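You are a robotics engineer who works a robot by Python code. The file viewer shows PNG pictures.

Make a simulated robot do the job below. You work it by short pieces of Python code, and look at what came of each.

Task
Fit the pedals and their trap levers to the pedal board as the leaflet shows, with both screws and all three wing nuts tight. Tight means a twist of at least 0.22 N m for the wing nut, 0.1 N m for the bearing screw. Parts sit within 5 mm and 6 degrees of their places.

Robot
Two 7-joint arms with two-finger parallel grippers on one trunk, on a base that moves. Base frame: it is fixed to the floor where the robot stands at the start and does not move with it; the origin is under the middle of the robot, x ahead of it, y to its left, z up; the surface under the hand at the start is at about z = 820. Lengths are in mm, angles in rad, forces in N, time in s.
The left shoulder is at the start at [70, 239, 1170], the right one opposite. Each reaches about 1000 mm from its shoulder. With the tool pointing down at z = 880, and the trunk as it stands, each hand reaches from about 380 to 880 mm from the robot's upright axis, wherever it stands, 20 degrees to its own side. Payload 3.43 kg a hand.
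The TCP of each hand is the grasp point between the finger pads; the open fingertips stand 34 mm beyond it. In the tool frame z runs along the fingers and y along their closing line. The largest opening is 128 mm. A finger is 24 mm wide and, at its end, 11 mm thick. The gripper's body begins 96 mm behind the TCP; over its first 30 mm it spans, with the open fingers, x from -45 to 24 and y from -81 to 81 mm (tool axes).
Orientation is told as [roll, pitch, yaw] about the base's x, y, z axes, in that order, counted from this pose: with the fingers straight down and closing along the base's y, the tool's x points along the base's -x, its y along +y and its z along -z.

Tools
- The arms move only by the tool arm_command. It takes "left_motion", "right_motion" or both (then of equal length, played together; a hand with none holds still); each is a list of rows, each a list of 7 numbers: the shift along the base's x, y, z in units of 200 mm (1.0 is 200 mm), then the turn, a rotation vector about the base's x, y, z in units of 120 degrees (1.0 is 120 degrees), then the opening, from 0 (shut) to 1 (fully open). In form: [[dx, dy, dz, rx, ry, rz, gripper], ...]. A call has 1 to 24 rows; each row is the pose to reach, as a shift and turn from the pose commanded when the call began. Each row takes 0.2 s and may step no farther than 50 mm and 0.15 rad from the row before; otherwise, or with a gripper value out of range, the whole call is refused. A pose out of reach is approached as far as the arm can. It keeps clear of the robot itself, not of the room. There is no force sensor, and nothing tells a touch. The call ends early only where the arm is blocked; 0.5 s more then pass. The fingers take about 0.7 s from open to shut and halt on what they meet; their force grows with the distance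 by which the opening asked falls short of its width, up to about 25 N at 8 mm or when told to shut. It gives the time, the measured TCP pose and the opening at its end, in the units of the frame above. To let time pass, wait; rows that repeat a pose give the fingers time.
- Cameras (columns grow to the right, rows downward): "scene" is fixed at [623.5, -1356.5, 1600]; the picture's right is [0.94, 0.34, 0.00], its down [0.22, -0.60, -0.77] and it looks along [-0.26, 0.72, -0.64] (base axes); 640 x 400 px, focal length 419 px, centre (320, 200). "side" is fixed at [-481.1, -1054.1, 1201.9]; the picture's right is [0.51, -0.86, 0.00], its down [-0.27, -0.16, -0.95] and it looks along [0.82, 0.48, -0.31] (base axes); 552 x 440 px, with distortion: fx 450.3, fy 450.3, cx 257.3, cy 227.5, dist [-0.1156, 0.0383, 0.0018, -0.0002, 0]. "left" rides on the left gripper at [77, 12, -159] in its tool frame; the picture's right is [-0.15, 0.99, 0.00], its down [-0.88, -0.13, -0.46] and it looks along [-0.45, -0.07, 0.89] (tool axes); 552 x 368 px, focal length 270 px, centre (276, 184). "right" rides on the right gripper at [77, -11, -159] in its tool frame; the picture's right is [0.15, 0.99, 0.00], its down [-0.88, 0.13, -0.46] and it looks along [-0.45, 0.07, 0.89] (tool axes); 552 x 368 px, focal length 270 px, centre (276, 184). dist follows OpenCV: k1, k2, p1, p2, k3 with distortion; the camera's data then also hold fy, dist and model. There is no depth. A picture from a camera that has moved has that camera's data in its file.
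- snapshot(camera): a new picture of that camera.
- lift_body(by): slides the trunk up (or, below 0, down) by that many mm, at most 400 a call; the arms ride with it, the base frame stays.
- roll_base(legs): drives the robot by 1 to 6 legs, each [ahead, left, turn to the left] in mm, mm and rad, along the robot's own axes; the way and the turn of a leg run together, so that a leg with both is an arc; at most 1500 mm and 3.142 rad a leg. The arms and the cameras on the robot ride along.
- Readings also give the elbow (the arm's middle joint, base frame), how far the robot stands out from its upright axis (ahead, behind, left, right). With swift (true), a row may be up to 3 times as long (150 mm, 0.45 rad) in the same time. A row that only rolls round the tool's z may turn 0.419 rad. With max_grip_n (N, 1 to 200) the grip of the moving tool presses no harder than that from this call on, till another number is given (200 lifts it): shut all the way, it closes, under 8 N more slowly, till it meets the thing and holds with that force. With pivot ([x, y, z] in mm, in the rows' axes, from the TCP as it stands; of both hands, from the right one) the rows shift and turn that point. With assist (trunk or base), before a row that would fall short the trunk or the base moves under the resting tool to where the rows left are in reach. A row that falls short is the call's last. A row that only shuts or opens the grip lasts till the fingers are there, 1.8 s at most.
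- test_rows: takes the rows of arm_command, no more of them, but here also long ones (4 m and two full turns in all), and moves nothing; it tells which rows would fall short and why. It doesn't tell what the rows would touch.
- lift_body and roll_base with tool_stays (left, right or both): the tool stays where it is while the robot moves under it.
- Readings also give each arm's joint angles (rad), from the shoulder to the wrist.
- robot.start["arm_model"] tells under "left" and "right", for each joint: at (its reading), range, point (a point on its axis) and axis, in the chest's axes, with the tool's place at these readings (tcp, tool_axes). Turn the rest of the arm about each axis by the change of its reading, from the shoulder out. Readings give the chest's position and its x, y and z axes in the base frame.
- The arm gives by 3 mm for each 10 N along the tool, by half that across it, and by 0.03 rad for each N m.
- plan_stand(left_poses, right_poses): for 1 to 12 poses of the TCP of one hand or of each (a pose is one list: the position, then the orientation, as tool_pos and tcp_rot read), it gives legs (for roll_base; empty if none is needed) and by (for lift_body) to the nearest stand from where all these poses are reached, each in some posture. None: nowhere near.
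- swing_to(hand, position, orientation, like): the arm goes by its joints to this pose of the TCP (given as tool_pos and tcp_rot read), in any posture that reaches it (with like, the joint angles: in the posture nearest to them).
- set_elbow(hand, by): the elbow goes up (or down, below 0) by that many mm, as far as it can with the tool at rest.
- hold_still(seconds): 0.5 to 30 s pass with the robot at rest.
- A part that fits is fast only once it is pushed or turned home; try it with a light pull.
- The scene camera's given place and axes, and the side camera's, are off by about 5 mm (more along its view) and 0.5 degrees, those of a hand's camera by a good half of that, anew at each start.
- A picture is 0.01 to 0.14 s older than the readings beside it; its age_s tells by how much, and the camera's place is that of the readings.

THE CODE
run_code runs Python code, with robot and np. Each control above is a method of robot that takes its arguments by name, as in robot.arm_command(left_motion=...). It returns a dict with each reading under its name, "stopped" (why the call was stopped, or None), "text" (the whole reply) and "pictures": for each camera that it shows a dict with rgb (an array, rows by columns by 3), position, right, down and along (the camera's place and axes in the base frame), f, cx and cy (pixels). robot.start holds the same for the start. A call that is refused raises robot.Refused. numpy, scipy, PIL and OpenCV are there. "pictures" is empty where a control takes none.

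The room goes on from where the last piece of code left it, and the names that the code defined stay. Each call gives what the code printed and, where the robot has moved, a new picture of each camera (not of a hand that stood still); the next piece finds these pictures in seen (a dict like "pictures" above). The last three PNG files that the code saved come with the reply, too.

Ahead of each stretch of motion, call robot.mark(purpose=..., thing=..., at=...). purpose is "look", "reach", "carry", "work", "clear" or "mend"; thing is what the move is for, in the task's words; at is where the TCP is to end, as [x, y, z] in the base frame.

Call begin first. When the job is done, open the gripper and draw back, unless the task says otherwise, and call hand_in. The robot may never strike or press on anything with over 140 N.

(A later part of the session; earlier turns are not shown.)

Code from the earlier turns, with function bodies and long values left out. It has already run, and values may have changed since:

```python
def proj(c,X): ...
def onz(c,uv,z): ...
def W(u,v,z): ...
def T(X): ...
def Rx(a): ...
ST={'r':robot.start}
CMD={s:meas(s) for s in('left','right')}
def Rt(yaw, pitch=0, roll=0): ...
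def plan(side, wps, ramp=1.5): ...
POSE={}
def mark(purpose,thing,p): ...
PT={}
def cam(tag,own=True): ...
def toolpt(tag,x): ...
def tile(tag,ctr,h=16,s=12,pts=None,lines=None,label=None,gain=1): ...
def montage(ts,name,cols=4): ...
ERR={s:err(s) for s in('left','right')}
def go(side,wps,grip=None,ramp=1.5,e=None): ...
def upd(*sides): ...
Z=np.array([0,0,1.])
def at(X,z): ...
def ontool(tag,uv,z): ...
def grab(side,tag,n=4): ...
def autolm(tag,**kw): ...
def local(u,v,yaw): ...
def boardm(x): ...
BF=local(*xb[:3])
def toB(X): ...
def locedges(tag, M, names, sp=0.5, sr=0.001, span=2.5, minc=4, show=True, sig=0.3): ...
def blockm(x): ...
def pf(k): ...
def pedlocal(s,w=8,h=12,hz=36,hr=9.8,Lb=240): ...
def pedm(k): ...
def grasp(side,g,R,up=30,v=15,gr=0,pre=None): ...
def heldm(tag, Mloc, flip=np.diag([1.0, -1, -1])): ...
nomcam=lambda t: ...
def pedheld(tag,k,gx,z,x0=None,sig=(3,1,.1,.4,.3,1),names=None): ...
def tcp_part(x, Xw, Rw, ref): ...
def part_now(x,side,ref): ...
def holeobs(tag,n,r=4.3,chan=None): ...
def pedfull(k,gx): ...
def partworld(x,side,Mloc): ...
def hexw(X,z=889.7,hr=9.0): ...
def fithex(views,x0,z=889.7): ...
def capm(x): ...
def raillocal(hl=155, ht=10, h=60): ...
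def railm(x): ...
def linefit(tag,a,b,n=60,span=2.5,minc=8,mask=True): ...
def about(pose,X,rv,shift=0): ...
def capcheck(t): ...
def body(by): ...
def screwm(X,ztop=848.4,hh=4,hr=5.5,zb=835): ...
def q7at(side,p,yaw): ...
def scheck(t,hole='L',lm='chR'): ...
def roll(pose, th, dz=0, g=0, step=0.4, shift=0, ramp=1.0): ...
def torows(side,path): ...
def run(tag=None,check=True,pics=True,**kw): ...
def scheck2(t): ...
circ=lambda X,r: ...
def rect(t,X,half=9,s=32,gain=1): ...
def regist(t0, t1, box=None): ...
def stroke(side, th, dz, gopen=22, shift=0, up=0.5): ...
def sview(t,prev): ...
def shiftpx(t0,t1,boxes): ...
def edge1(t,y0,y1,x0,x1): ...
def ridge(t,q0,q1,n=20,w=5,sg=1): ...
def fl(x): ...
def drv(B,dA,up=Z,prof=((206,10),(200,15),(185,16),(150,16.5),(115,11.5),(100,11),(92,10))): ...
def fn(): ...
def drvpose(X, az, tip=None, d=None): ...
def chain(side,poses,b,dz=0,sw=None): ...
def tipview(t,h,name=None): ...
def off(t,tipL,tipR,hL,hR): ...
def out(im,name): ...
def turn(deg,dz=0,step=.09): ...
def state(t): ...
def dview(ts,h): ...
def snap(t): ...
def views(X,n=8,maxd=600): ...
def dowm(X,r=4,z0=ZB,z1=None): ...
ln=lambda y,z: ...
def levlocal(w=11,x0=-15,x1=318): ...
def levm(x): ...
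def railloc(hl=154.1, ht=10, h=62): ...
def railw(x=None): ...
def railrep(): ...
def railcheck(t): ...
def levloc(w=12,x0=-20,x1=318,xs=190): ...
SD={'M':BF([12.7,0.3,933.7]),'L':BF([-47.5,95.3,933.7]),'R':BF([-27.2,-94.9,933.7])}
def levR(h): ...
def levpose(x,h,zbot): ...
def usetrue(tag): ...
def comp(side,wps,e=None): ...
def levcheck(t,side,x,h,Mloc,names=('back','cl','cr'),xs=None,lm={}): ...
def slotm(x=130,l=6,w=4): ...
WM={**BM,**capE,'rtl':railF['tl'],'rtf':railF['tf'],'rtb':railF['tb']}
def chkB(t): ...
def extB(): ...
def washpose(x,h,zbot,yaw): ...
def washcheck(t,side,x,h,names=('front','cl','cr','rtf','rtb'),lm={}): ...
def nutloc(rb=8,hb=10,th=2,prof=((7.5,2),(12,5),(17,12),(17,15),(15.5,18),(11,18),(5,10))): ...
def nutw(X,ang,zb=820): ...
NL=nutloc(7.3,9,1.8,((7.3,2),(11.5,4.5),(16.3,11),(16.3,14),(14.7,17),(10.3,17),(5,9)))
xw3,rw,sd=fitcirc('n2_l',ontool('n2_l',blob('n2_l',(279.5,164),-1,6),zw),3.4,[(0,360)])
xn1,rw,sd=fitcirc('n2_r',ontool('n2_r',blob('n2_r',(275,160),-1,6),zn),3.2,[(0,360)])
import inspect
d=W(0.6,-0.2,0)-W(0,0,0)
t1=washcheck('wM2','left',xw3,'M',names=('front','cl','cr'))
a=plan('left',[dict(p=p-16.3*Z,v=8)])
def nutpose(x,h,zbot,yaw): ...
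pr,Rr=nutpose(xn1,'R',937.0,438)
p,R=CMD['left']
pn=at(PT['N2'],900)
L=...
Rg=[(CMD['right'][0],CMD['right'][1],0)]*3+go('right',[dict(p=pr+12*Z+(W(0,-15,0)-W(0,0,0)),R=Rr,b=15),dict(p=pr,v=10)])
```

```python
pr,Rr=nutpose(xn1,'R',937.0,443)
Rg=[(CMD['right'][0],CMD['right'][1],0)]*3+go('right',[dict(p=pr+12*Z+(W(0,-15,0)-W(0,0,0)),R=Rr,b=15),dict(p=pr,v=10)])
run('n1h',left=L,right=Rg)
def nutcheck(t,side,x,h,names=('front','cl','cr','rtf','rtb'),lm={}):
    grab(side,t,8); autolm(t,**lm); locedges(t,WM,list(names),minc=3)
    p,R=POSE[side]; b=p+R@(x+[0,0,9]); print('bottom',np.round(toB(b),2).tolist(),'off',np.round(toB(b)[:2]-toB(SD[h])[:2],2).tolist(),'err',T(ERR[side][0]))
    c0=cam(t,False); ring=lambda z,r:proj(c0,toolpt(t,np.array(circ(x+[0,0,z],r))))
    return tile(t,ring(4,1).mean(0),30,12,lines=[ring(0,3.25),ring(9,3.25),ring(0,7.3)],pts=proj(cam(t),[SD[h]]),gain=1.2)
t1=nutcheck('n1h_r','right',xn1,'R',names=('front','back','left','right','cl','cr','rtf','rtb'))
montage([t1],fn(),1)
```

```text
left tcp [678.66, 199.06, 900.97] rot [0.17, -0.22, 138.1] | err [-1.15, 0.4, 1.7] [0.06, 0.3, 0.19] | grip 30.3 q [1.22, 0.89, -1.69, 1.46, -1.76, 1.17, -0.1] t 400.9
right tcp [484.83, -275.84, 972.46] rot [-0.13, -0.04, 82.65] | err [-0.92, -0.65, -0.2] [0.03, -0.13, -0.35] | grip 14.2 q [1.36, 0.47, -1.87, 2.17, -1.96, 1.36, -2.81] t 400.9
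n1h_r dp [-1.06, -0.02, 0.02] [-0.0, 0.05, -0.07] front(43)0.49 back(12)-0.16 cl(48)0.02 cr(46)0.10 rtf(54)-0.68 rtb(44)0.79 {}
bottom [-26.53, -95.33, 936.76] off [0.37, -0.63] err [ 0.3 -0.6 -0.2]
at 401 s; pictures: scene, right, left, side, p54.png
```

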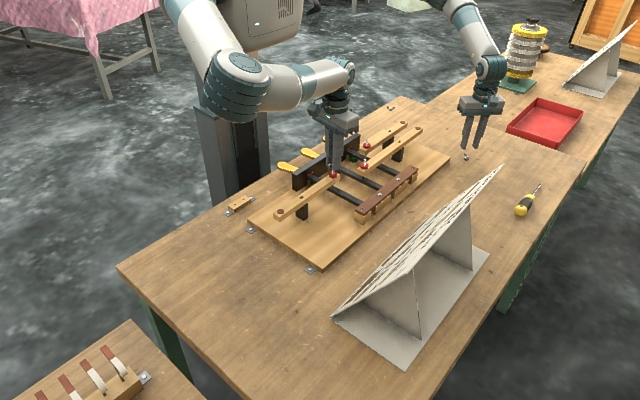

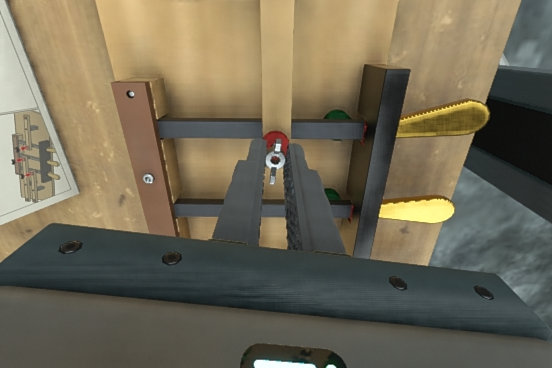

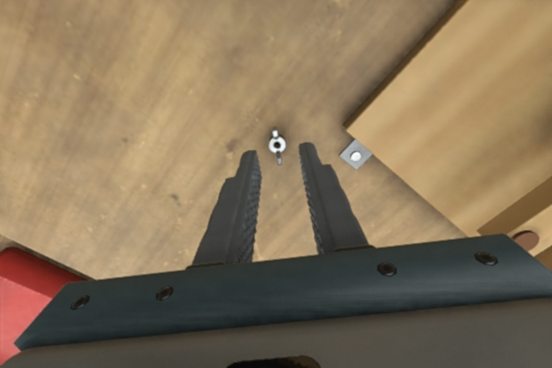

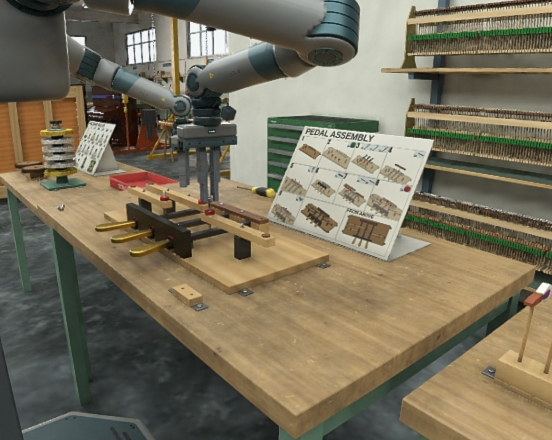

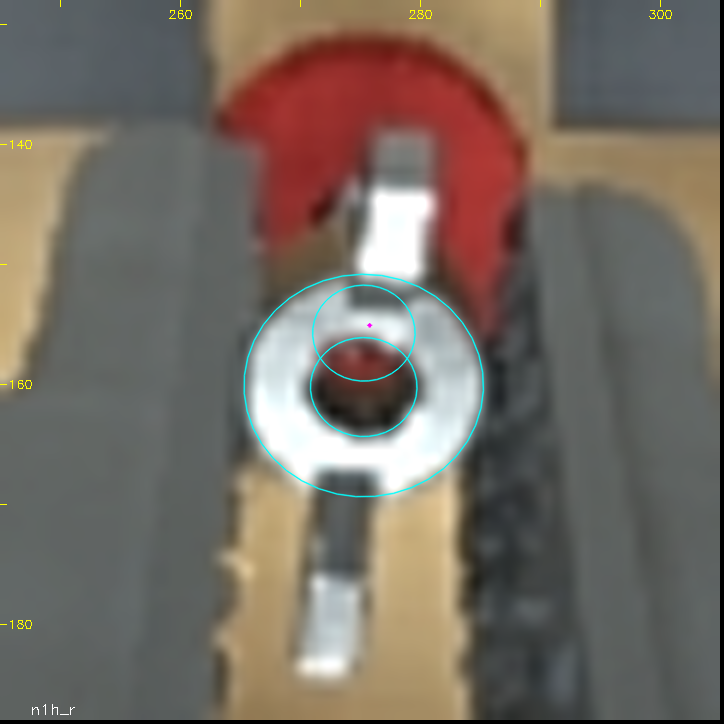

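```python
t='n1h_r'; c=cam(t)
wc=at(SD['R'],916.3)
t1=tile(t,proj(c,[wc])[0],22,14,lines=[proj(c,np.array(circ(wc,12))),proj(c,np.array(circ(wc-8*Z,12))),proj(c,np.array(circ(wc,3))),proj(c,np.array(circ(SD['R'],3)))],gain=1.3)
t2=tile(t,proj(c,[PT['sR']])[0],11,28,lines=[proj(c,np.array(circ(PT['sR'],6)))],pts=proj(c,[PT['sR']]))
grab('left','n2h',8); c2=cam('n2h',False)
print(T(PT['N2']),PT['N2'])
N=nutw(PT['N2'],138)
print(type(N))
t3=tile('n2h',proj(c2,[PT['N2']])[0],22,14,lines=[proj(c2,v) for v in (N.values() if isinstance(N,dict) else N)])
montage([t1,t2,t3],fn(),3)
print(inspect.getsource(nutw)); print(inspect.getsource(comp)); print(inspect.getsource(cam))
```

```text
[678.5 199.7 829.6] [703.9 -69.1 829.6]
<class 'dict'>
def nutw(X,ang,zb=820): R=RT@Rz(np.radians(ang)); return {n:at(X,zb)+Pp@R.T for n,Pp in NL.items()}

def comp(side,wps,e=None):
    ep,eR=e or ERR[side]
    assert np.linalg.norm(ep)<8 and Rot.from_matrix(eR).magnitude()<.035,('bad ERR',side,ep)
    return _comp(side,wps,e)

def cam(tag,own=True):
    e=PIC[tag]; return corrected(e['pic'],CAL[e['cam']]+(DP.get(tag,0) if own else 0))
at 401 s; pictures: p55.png
```

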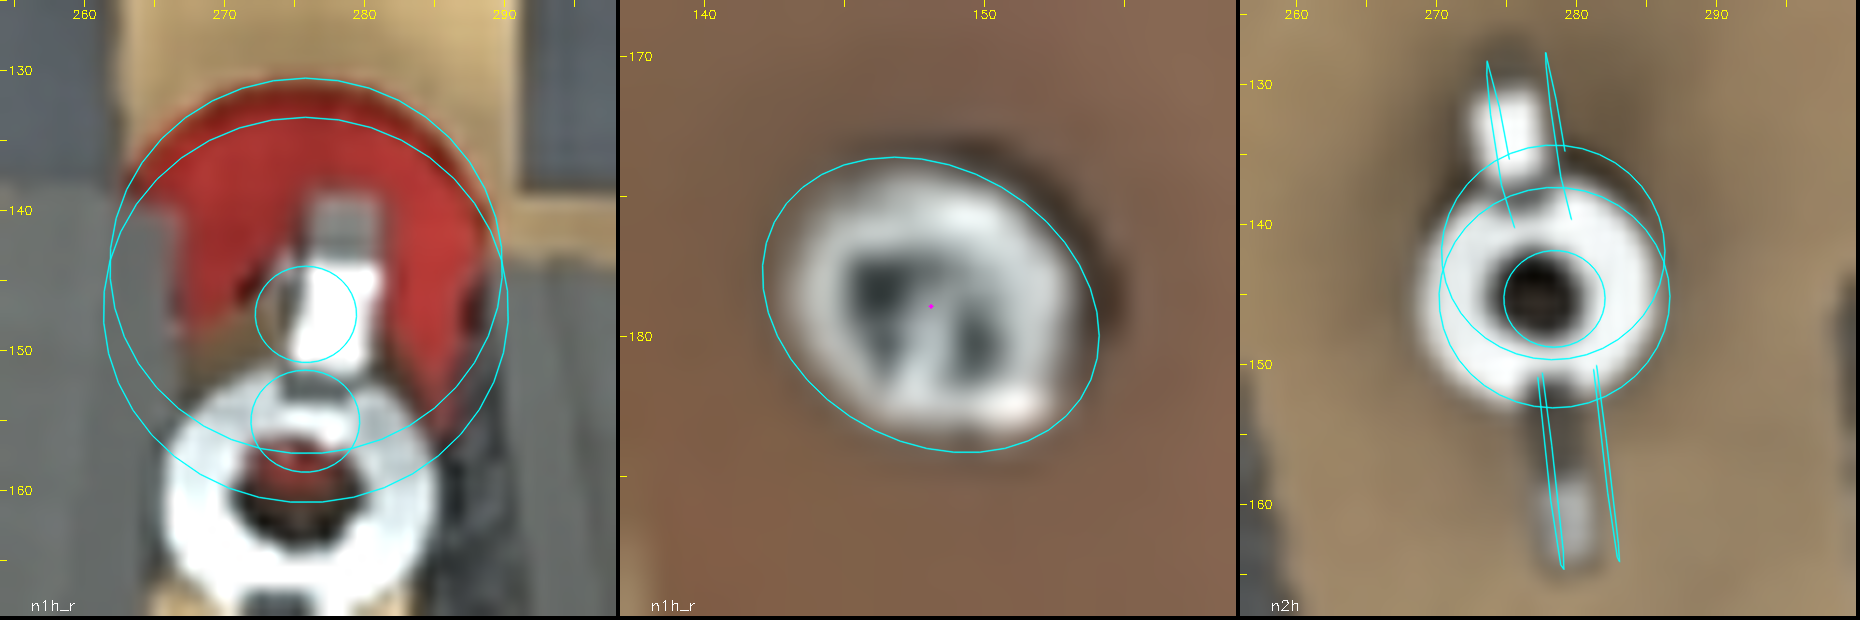

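```python
autolm('wM3'); locedges('wM3',WM,['front','cl','cr'],minc=3)
ts=[]
for t in ['wM2','wM3']:
    c=cam(t)
    for h in 'RLM':
        wc=at(SD[h],916.3)
        ts.append(tile(t,proj(c,[SD[h]-6*Z])[0],20,12,lines=[proj(c,np.array(circ(wc,12))),proj(c,np.array(circ(wc,3))),proj(c,np.array(circ(SD[h],3)))],gain=1.1,label=t+h))
montage(ts,fn(),3)
grab('right','n1h2',24)
montage([tile('n1h2',(275,158),10,36,gain=1.0),tile('n1h2',(275,158),10,36,gain=2.0)],fn(),2)
```

```text
wM3 dp [0.03, 0.27, 0.37] [0.03, 0.01, -0.02] front(27)-0.02 cl(85)-0.02 cr(45)-0.20 {}
at 401 s; pictures: p56.png, p57.png
```

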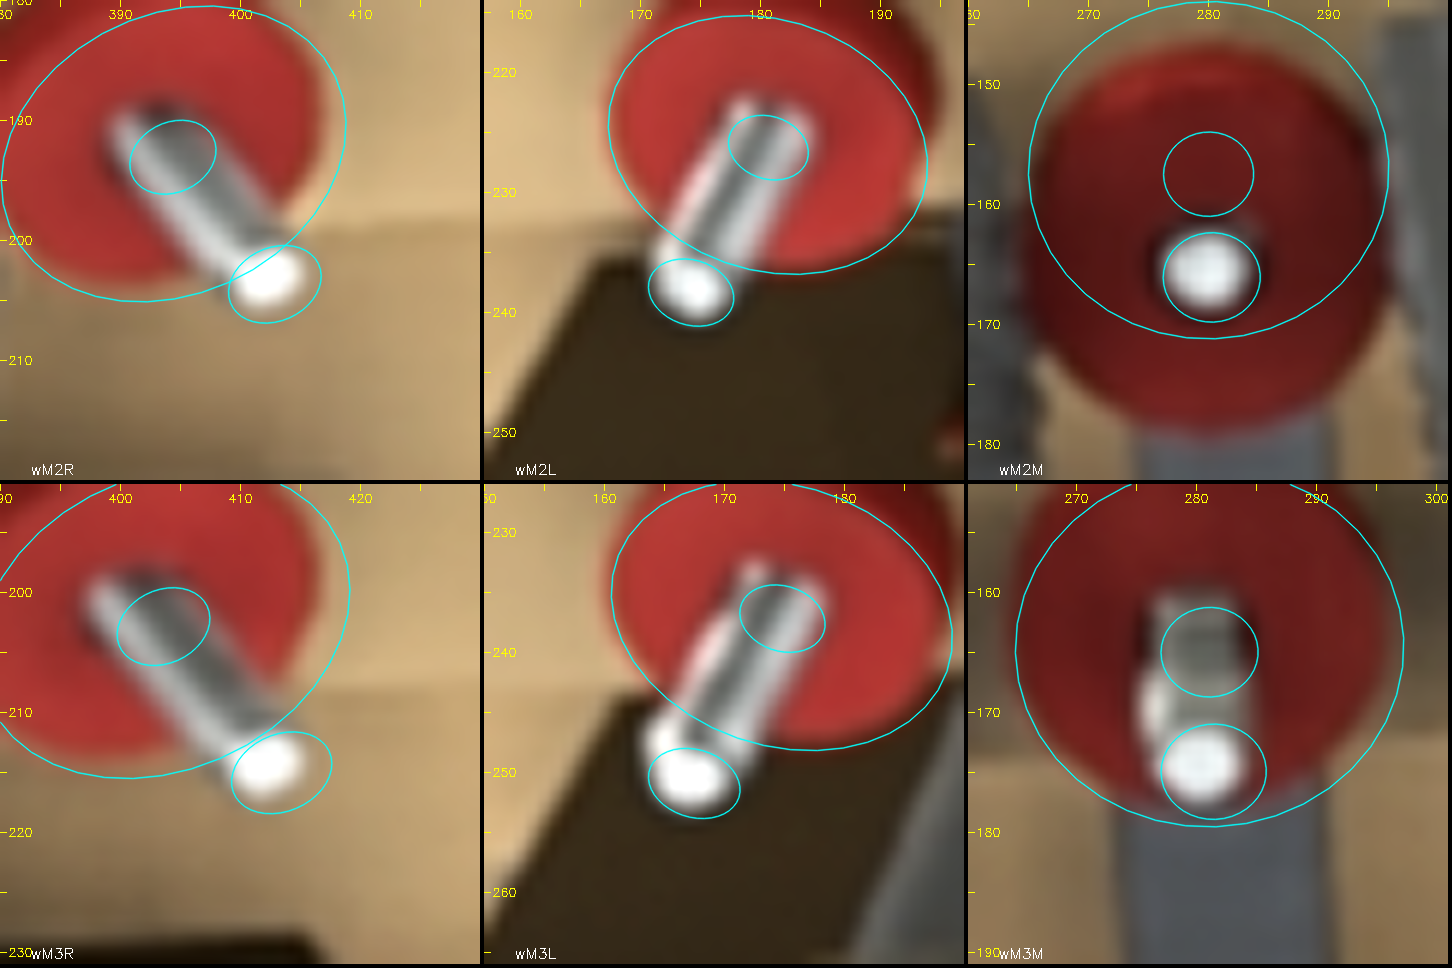

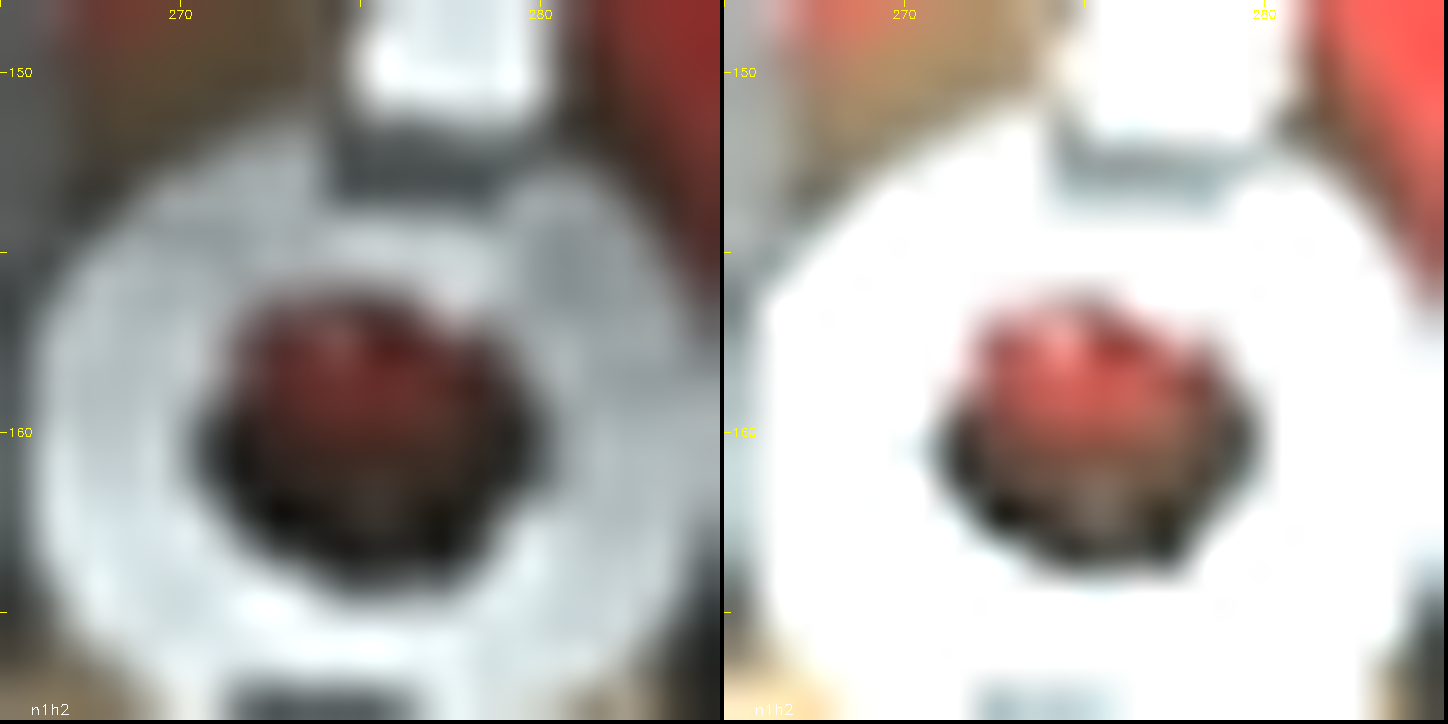

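```python
X2=onz(cam('n2h',False),(277.1,145.3),829.2); X2=np.array(X2).reshape(3); print(T(X2))
PT['N2']=X2
pl=at(X2,856.3)
upd('left')
L=go('left',[dict(p=pl+6*Z,R=Rt(138),v=18,b=3),dict(p=pl,v=8)])
p,R=CMD['right']; d=BF([-0.3,0.6,0])-BF([0,0,0])
Rg=plan('right',[dict(p=p+d-0.5*Z,v=3,b=.3),dict(p=p+d-5.5*Z,v=2)])
mark('carry','wing nut',p+d-5.5*Z)
run('n1a',left=L,right=Rg)
t1=nutcheck('n1a_r','right',xn1,'R',names=('front','back','left','right','cl','cr','rtf','rtb'))
grab('left','n2a',8); c2=cam('n2a',False); N=nutw(PT['N2'],138)
t3=tile('n2a',proj(c2,[PT['N2']])[0],30,12,lines=[proj(c2,v) for v in N.values()])
montage([t1,t3],fn(),2)
```

```text
[679.5 200.3 829.2]
left tcp [679.5, 200.23, 855.31] rot [0.09, 0.21, 137.55] | err [-1.15, 0.32, 0.71] [-0.14, 0.2, -0.26] | grip 30.3 q [1.15, 0.84, -1.69, 1.37, -1.78, 1.09, -0.15] t 402.2
right tcp [484.94, -275.62, 968.05] rot [-0.17, -0.01, 82.73] | err [-0.5, -1.03, 0.88] [-0.01, -0.17, -0.27] | grip 14.2 q [1.36, 0.46, -1.88, 2.17, -1.97, 1.36, -2.81] t 402.2
n1a_r dp [-0.34, -0.2, 0.42] [0.01, 0.05, -0.11] front(41)0.77 back(14)-0.29 cl(47)0.01 cr(45)0.07 rtf(53)-0.82 rtb(44)0.70 {}
bottom [-27.11, -95.09, 931.93] off [-0.21, -0.39] err [-0.  -1.   0.4]
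at 402 s; pictures: scene, right, left, side, p58.png
```

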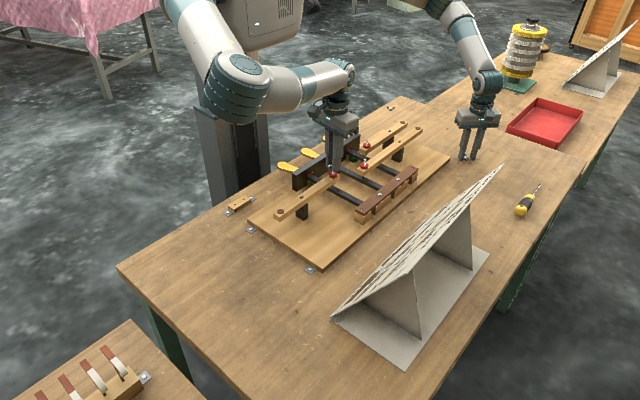

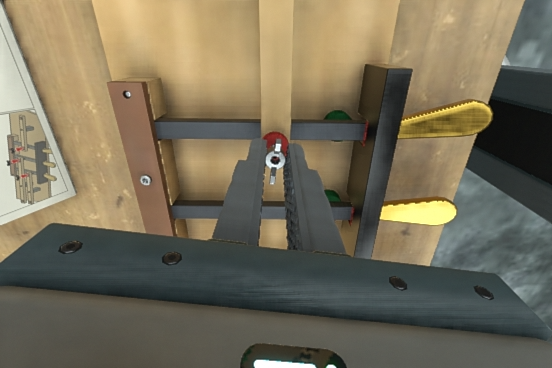

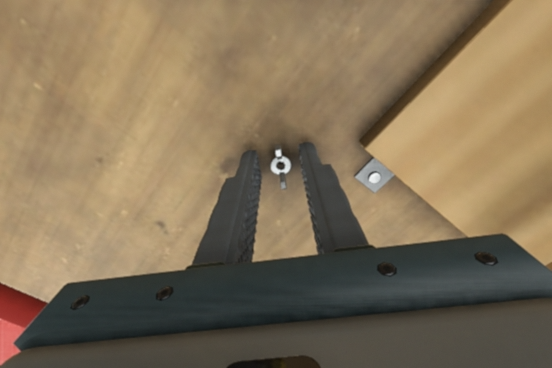

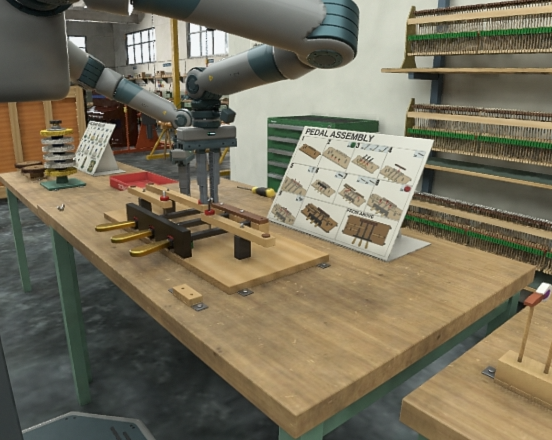

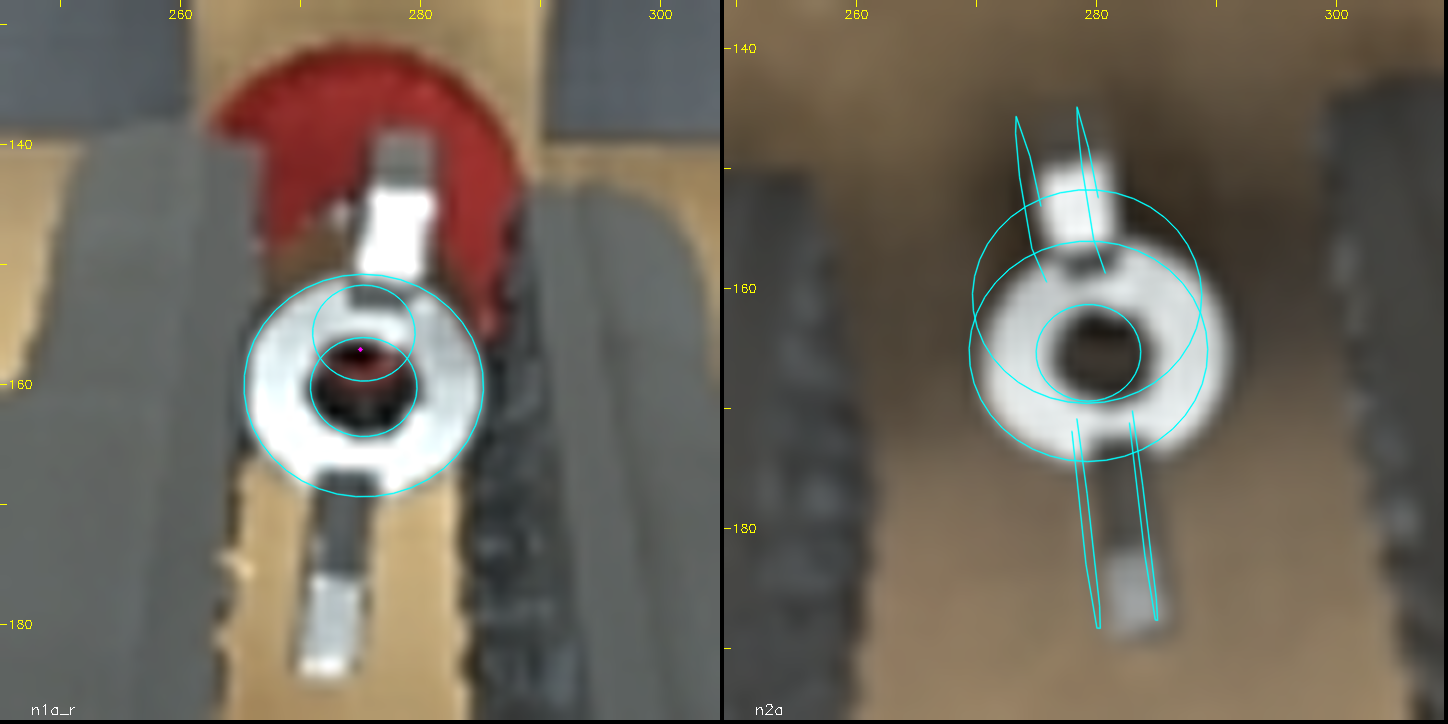

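```python
p,R=CMD['right']; d=BF([0.1,0.3,0])-BF([0,0,0])
Rg=plan('right',[dict(p=p+d-3*Z,v=2)])
pl,Rl=CMD['left']
L=[(pl+0.7*Z,Rl,0)]
mark('work','wing nut',p+d-3*Z)
run('n1b',left=L,right=Rg)
t1=nutcheck('n1b_r','right',xn1,'R',names=('front','back','left','right','cl','cr','rtf','rtb'))
grab('left','n2b',8); c2=cam('n2b',False); N=nutw(PT['N2'],138)
t3=tile('n2b',proj(c2,[PT['N2']])[0],30,12,lines=[proj(c2,v) for v in N.values()])
montage([t1,t3],fn(),2)
```

```text
left tcp [680.98, 200.25, 856.54] rot [0.19, 0.31, 137.6] | err [0.33, 0.34, 1.24] [-0.29, 0.2, -0.22] | grip 14.1 q [1.15, 0.84, -1.69, 1.37, -1.78, 1.09, -0.15] t 404.4
right tcp [484.14, -274.61, 964.66] rot [-0.21, -0.05, 82.74] | err [-1.4, -0.32, 0.49] [0.03, -0.21, -0.26] | grip 14.2 q [1.35, 0.46, -1.88, 2.16, -1.98, 1.35, -2.81] t 404.4
n1b_r dp [-0.88, -0.09, 0.18] [-0.01, 0.08, -0.16] front(36)0.85 back(12)-0.23 cl(46)0.06 cr(45)0.08 rtf(54)-0.81 rtb(44)0.73 {}
bottom [-27.25, -94.11, 928.78] off [-0.35, 0.59] err [-0.3 -0.3  0.3]
at 404 s; pictures: scene, right, left, side, p59.png
```

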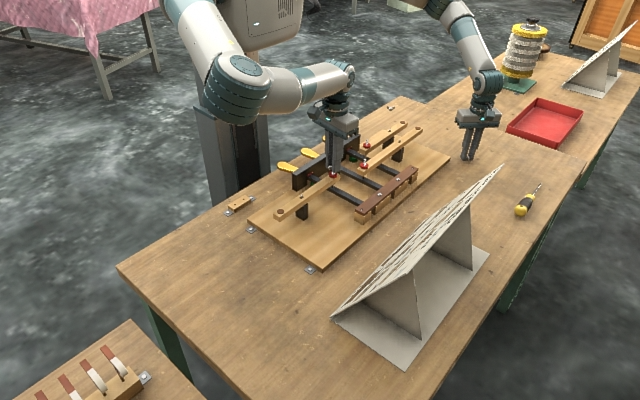

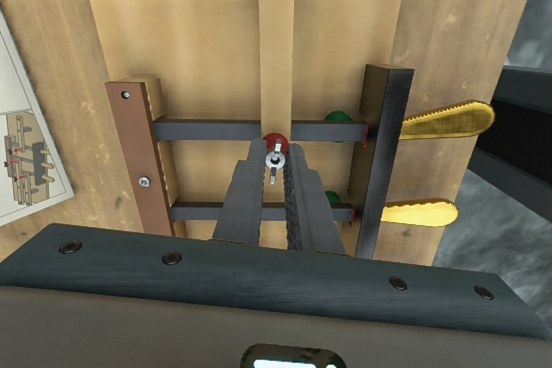

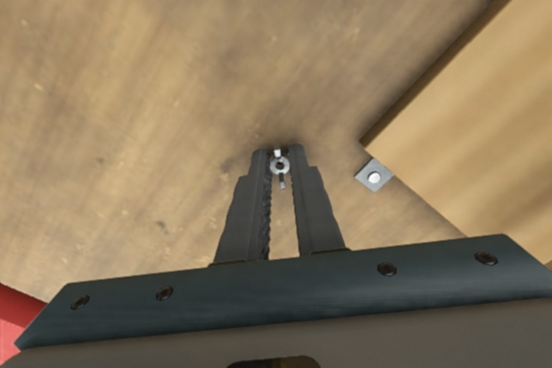

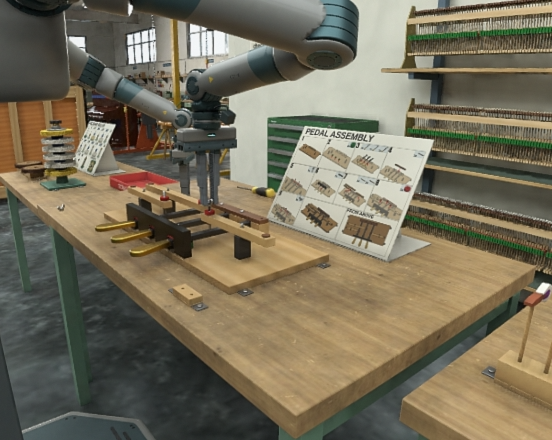

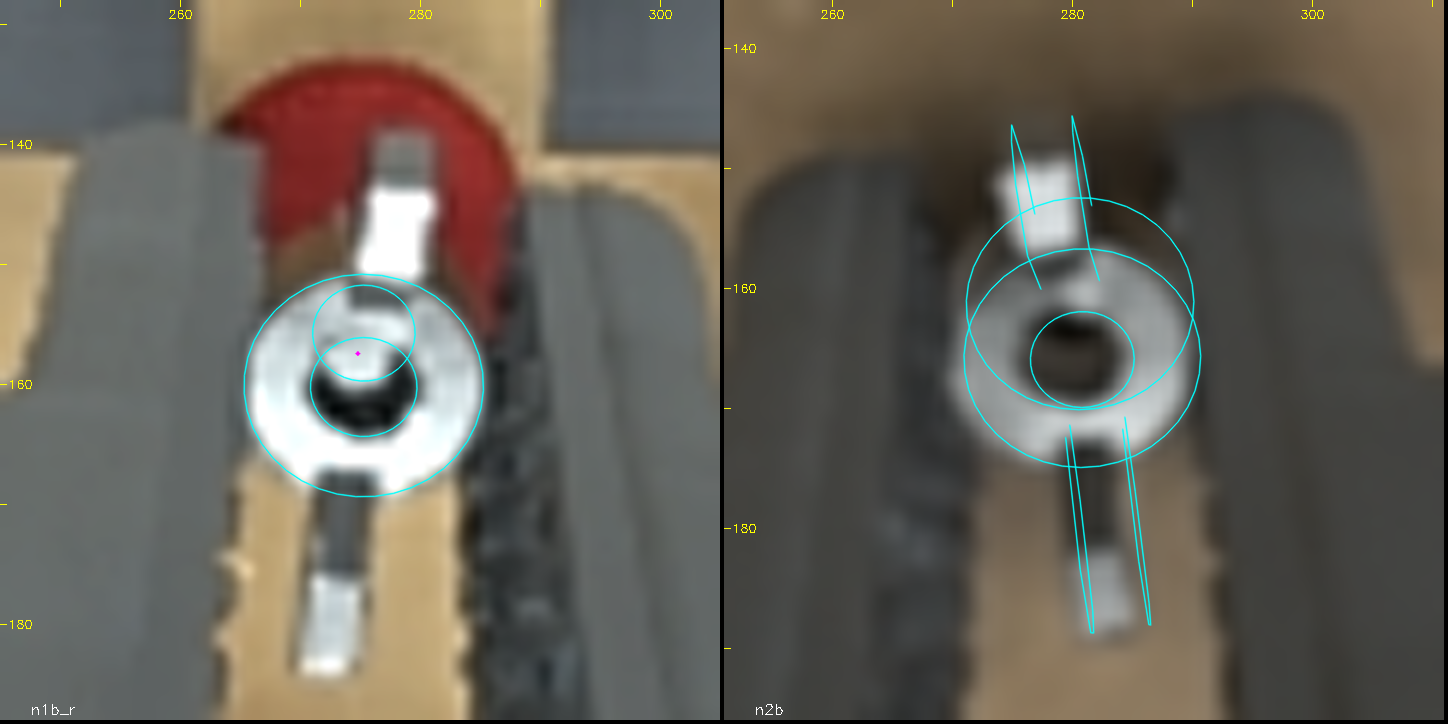

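```python
p,R=CMD['right']; d=BF([0.2,-0.2,0])-BF([0,0,0])
Rg=plan('right',[dict(p=p+d-4*Z,v=2.5)])
run('n1c',right=Rg)
t1=nutcheck('n1c','right',xn1,'R',names=('front','back','left','right','cl','cr','rtf','rtb'))
montage([t1],fn(),1)
```

```text
right tcp [485.34, -275.43, 961.28] rot [-0.16, -0.06, 82.74] | err [-0.41, -0.95, 1.12] [0.04, -0.17, -0.26] | grip 14.2 q [1.35, 0.46, -1.88, 2.16, -1.98, 1.35, -2.81] t 405.4
n1c dp [0.15, -0.02, 0.05] [-0.0, 0.01, -0.17] front(21)0.11 back(13)-0.23 cl(45)-0.01 cr(44)0.05 rtf(54)-0.76 rtb(43)0.77 {}
bottom [-27.4, -94.92, 925.56] off [-0.5, -0.22] err [-0.5 -1.   1.1]
at 405 s; pictures: scene, right, side, p60.png
```

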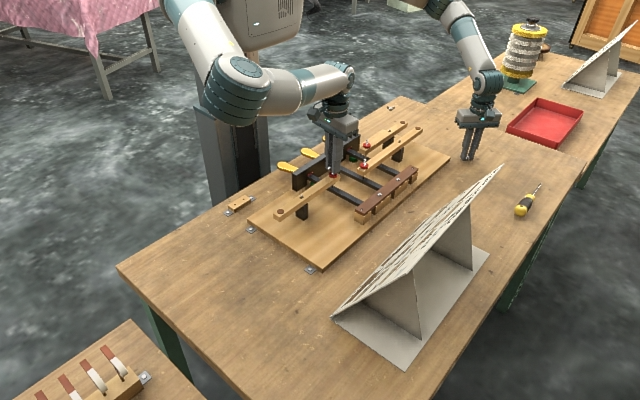

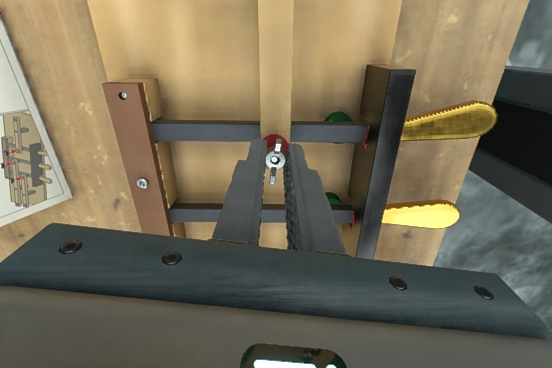

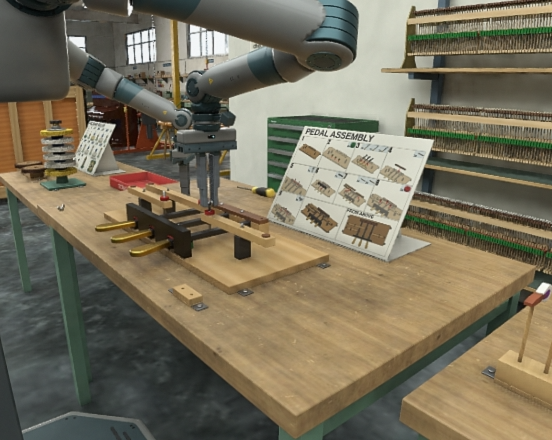

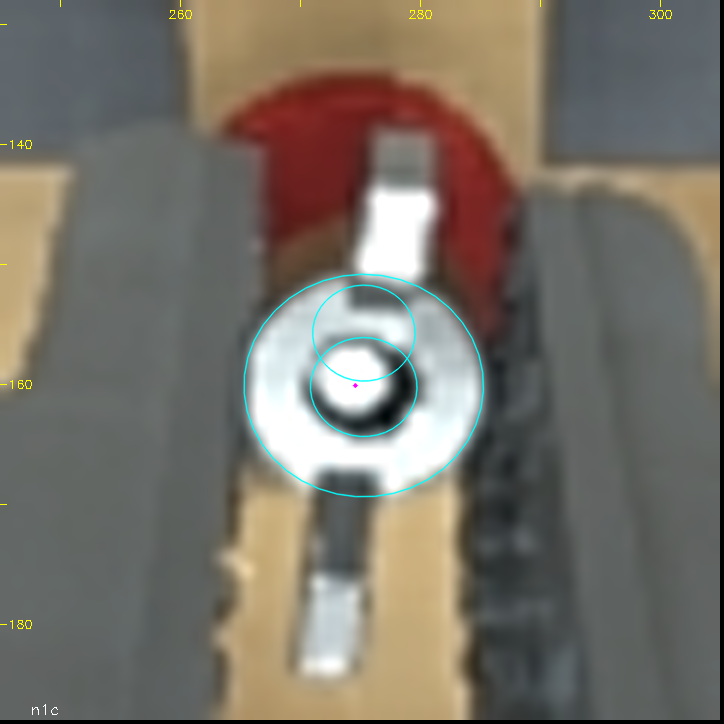

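```python
p,R=CMD['right']; d=BF([0.3,0.1,0])-BF([0,0,0])
Rg=plan('right',[dict(p=p+d-4*Z,v=2.5)])
run('n1d',right=Rg)
t1=nutcheck('n1d','right',xn1,'R',names=('front','back','left','right','cl','cr','rtf','rtb'))
montage([t1],fn(),1)
```

```text
right tcp [484.67, -275.07, 958.23] rot [-0.17, -0.1, 82.65] | err [-1.37, -0.69, 2.06] [0.08, -0.19, -0.35] | grip 14.2 q [1.34, 0.46, -1.88, 2.15, -1.99, 1.35, -2.81] t 406.3
n1d dp [-0.92, -0.22, 0.48] [0.0, 0.01, -0.07] front(17)-0.12 back(13)-0.25 cl(45)0.04 cr(43)0.09 rtf(53)-0.70 rtb(44)0.88 {}
bottom [-26.95, -94.48, 922.05] off [-0.05, 0.22] err [-0.4 -0.6  1.5]
at 406 s; pictures: scene, right, side, p61.png
```

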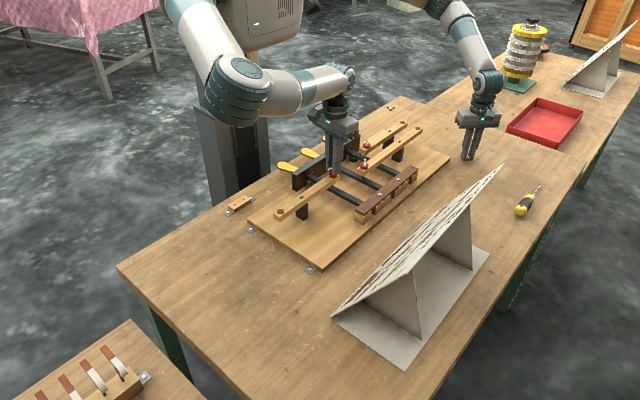

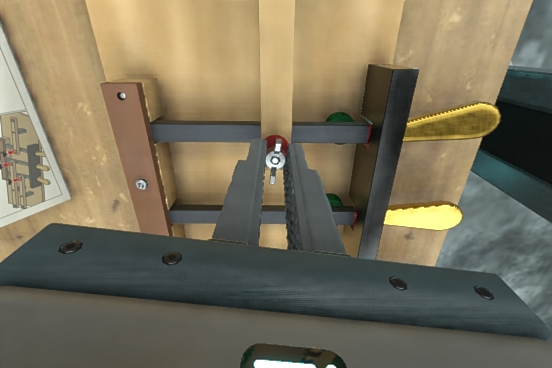

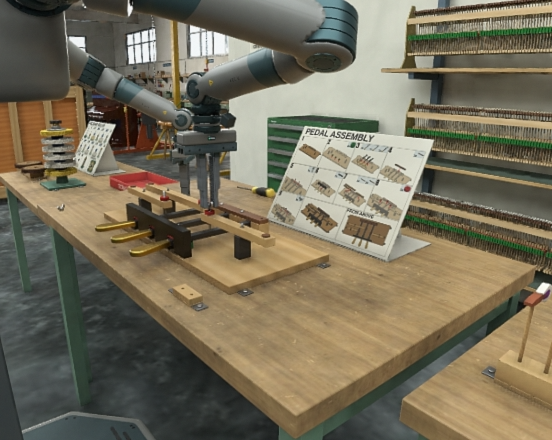

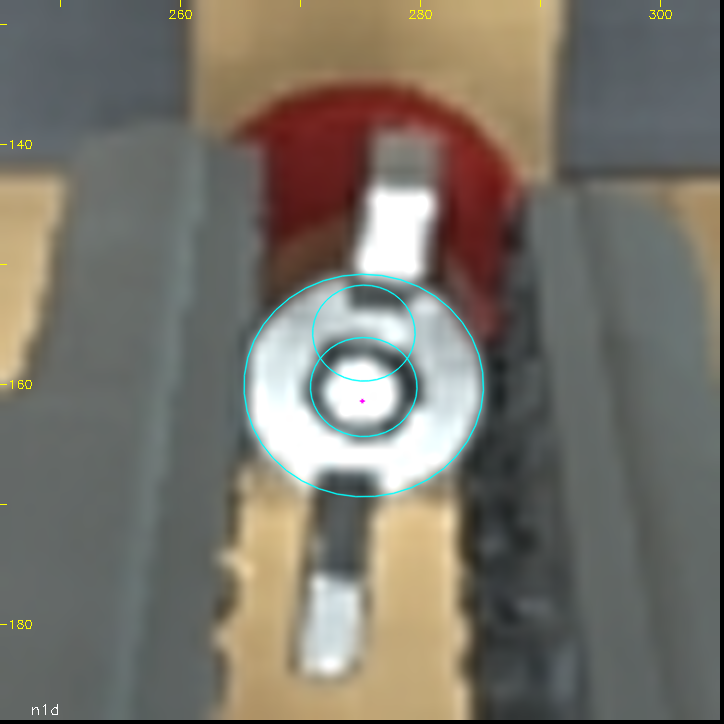

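```python
upd('left')
pw=W(560,90,990)
L=go('left',[dict(p=POSE['left'][0]+70*Z,v=35,b=35),dict(p=pw,R=Rt(205))])
for th in (2*np.pi,6.0,5.75):
    Rg=roll(CMD['right'],th,dz=th/2/np.pi,g=0)
    try: run('x',left=L,right=Rg,check='only')
    except RuntimeError as e: print(th,str(e)[:600])
print(len(L))
```

```text
6.283185307179586 not run (17 rows): every row is in reach
6.0 not run (16 rows): every row is in reach
5.75 not run (16 rows): every row is in reach
12
at 406 s; pictures: scene, side
```

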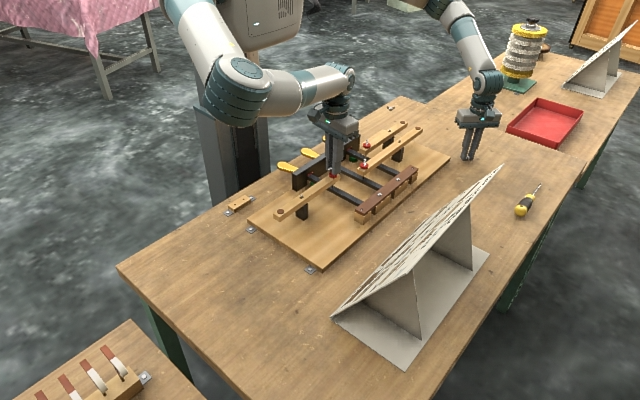

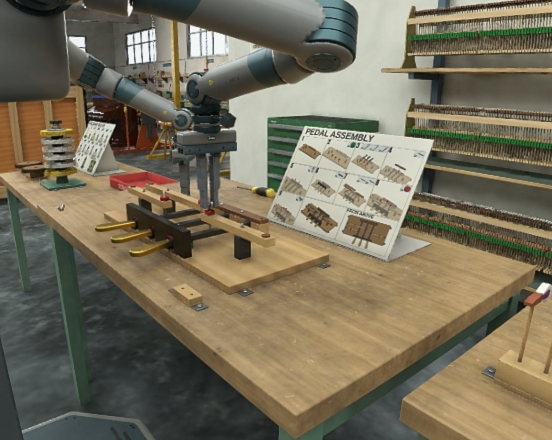

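```python
mark('work','wing nut',CMD['right'][0]-Z)
Rg=roll(CMD['right'],6.05,dz=1.0,g=0)
run('n1e',left=L,right=Rg)
t1=nutcheck('n1e_r','right',xn1,'R',names=('front','back','left','right','cl','cr','rtf','rtb'))
grab('left','n2c',8)
t3=tile('n2c',(279,165),30,12)
montage([t1,t3],fn(),2)
```

```text
left tcp [558.99, 89.9, 989.11] rot [-0.16, 0.29, -154.99] | err [-0.69, 0.24, 0.35] [-0.02, -0.0, -0.21] | grip 14.1 q [1.25, 0.96, -1.61, 2.07, -1.89, 1.4, 1.58] t 410.6
right tcp [485.58, -274.42, 955.3] rot [-0.1, 0.02, 96.41] | err [-0.46, -0.04, 0.13] [-0.01, -0.1, 0.05] | grip 13.5 q [0.74, 0.43, -1.16, 2.14, -2.24, 1.93, 2.88] t 410.6
n1e_r dp [-0.18, -0.06, 0.02] [0.04, -0.03, -0.17] front(15)-0.12 back(5)-0.30 cl(53)0.12 cr(54)0.14 rtf(38)-0.44 rtb(31)0.95 {}
bottom [-27.03, -93.86, 919.64] off [-0.13, 0.84] err [-0.4  0.   0.1]
at 411 s; pictures: scene, right, left, side, p62.png
```

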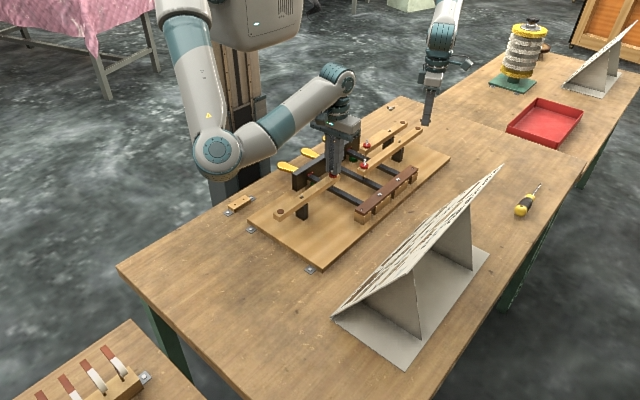

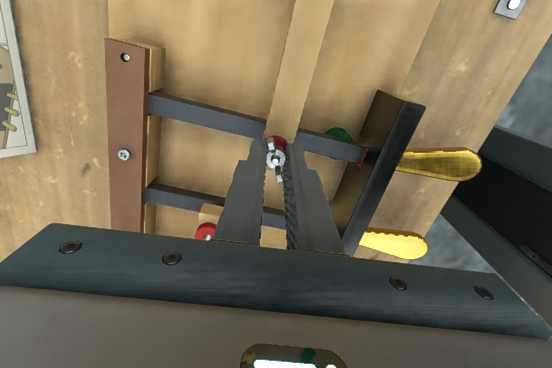

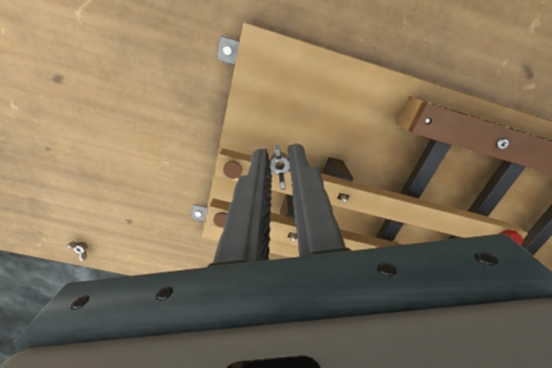

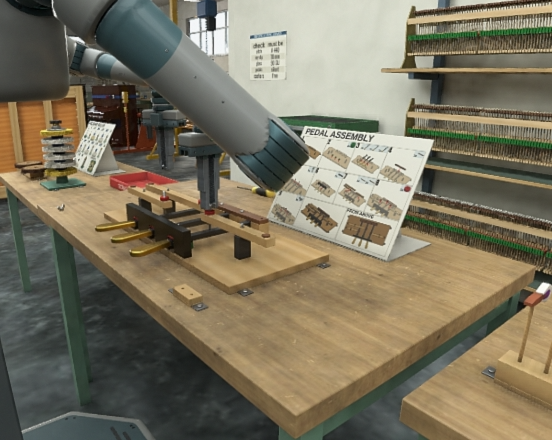

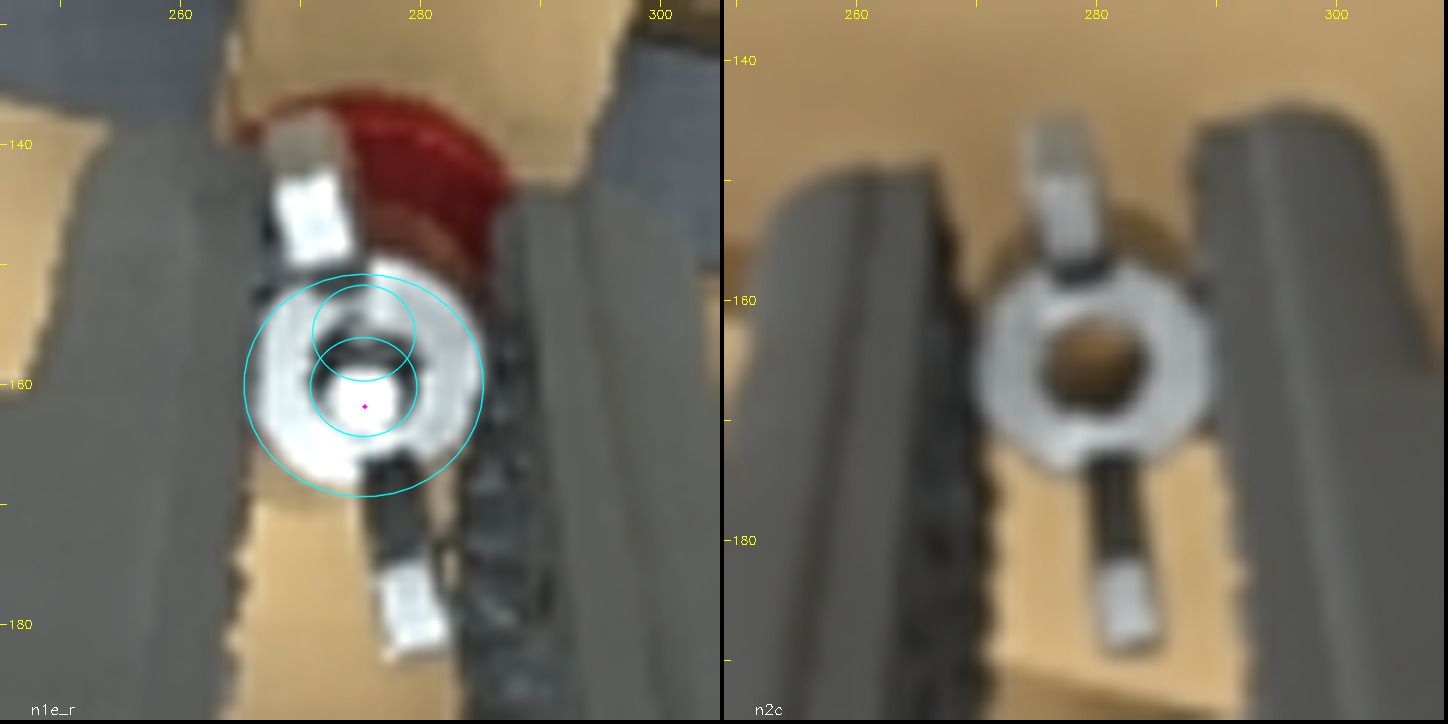

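```python
r=ST['r']; print([k for k in r.keys()])
print(T(np.array(r['right_elbow'])),T(np.array(r['left_elbow'])))
from scipy.ndimage import map_coordinates
def wingang(t,x,ztop=-8):
    # wing direction in the tool frame from the two bright wing tops
    pass
t='n1e_r'
A=ontool(t,(271.0,146.0),26.7-8); B=ontool(t,(279.3,178.5),26.7-8); C=ontool(t,(275.6,159.3),26.7); print(A,B,C, np.degrees(np.arctan2(*(np.array(A)-np.array(B)).ravel()[1::-1])))
t='n1d'
A=ontool(t,(278.1,147.0),26.7-8); B=ontool(t,(272.5,180.0),26.7-8); print(A,B, np.degrees(np.arctan2(*(np.array(A)-np.array(B)).ravel()[1::-1])))
t='n2c'
A=ontool(t,(277.5,153.0),19.3); B=ontool(t,(282.3,185.3),19.3); C=ontool(t,(279.7,165.5),27.3); print(A,B,C, np.degrees(np.arctan2(*(np.array(A)-np.array(B)).ravel()[1::-1])))
```

```text
['stopped', 'text', 'time', 'left_tool_pos', 'left_tcp_rot', 'left_grip_width', 'left_joint angles', 'left_elbow', 'right_tool_pos', 'right_tcp_rot', 'right_grip_width', 'right_joint angles', 'right_elbow', "left joints allow a turn about the tool's z of", "right joints allow a turn about the tool's z of", 'trunk travel left (down, up)', 'robot x, y, heading', 'stands out', 'chest position', 'chest axes', 'pictures']
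[ 405.9 -591.9 1094.7] [ 385.9  371.4 1298.5]
[13.  -4.8 18.7] [-10.5   4.5  18.7] [ 0.6  0.2 26.7] -21.73716771967173
[13.   0.1 18.7] [-12.5  -0.2  18.7] 0.45723284808464476
[12.2  0.3 19.3] [-13.1   0.1  19.3] [-0.7  0.1 27.3] 0.4483387977694944
at 411 s; pictures: none, as the robot has not moved
```

```python
p,R=CMD['right']
a=[(p,R,40)]+roll((p,R),-np.radians(201.7),g=40,shift=BF([0.1,-0.4,0])-BF([0,0,0]))
run('n1f',right=a)
t1=nutcheck('n1f','right',xn1,'R',names=('front','back','left','right','cl','cr','rtf','rtb'))
montage([t1],fn(),1)
```

```text
right tcp [486.08, -274.54, 956.45] rot [-0.02, -0.19, -62.02] | err [-0.07, 0.24, 1.28] [-0.18, -0.08, -0.08] | grip 39.4 q [1.26, 0.48, -1.8, 2.15, -2.01, 1.43, -0.32] t 413.6
n1f dp [0.09, 0.1, -0.04] [0.0, -0.01, -0.15] front(28)-0.06 back(5)1.01 cl(61)-0.11 cr(57)-0.17 rtf(26)-0.18 rtb(15)0.09 {}
bottom [-26.15, -94.38, 920.87] off [0.75, 0.32] err [0.1 0.3 1.4]
at 414 s; pictures: scene, right, side, p63.png
```

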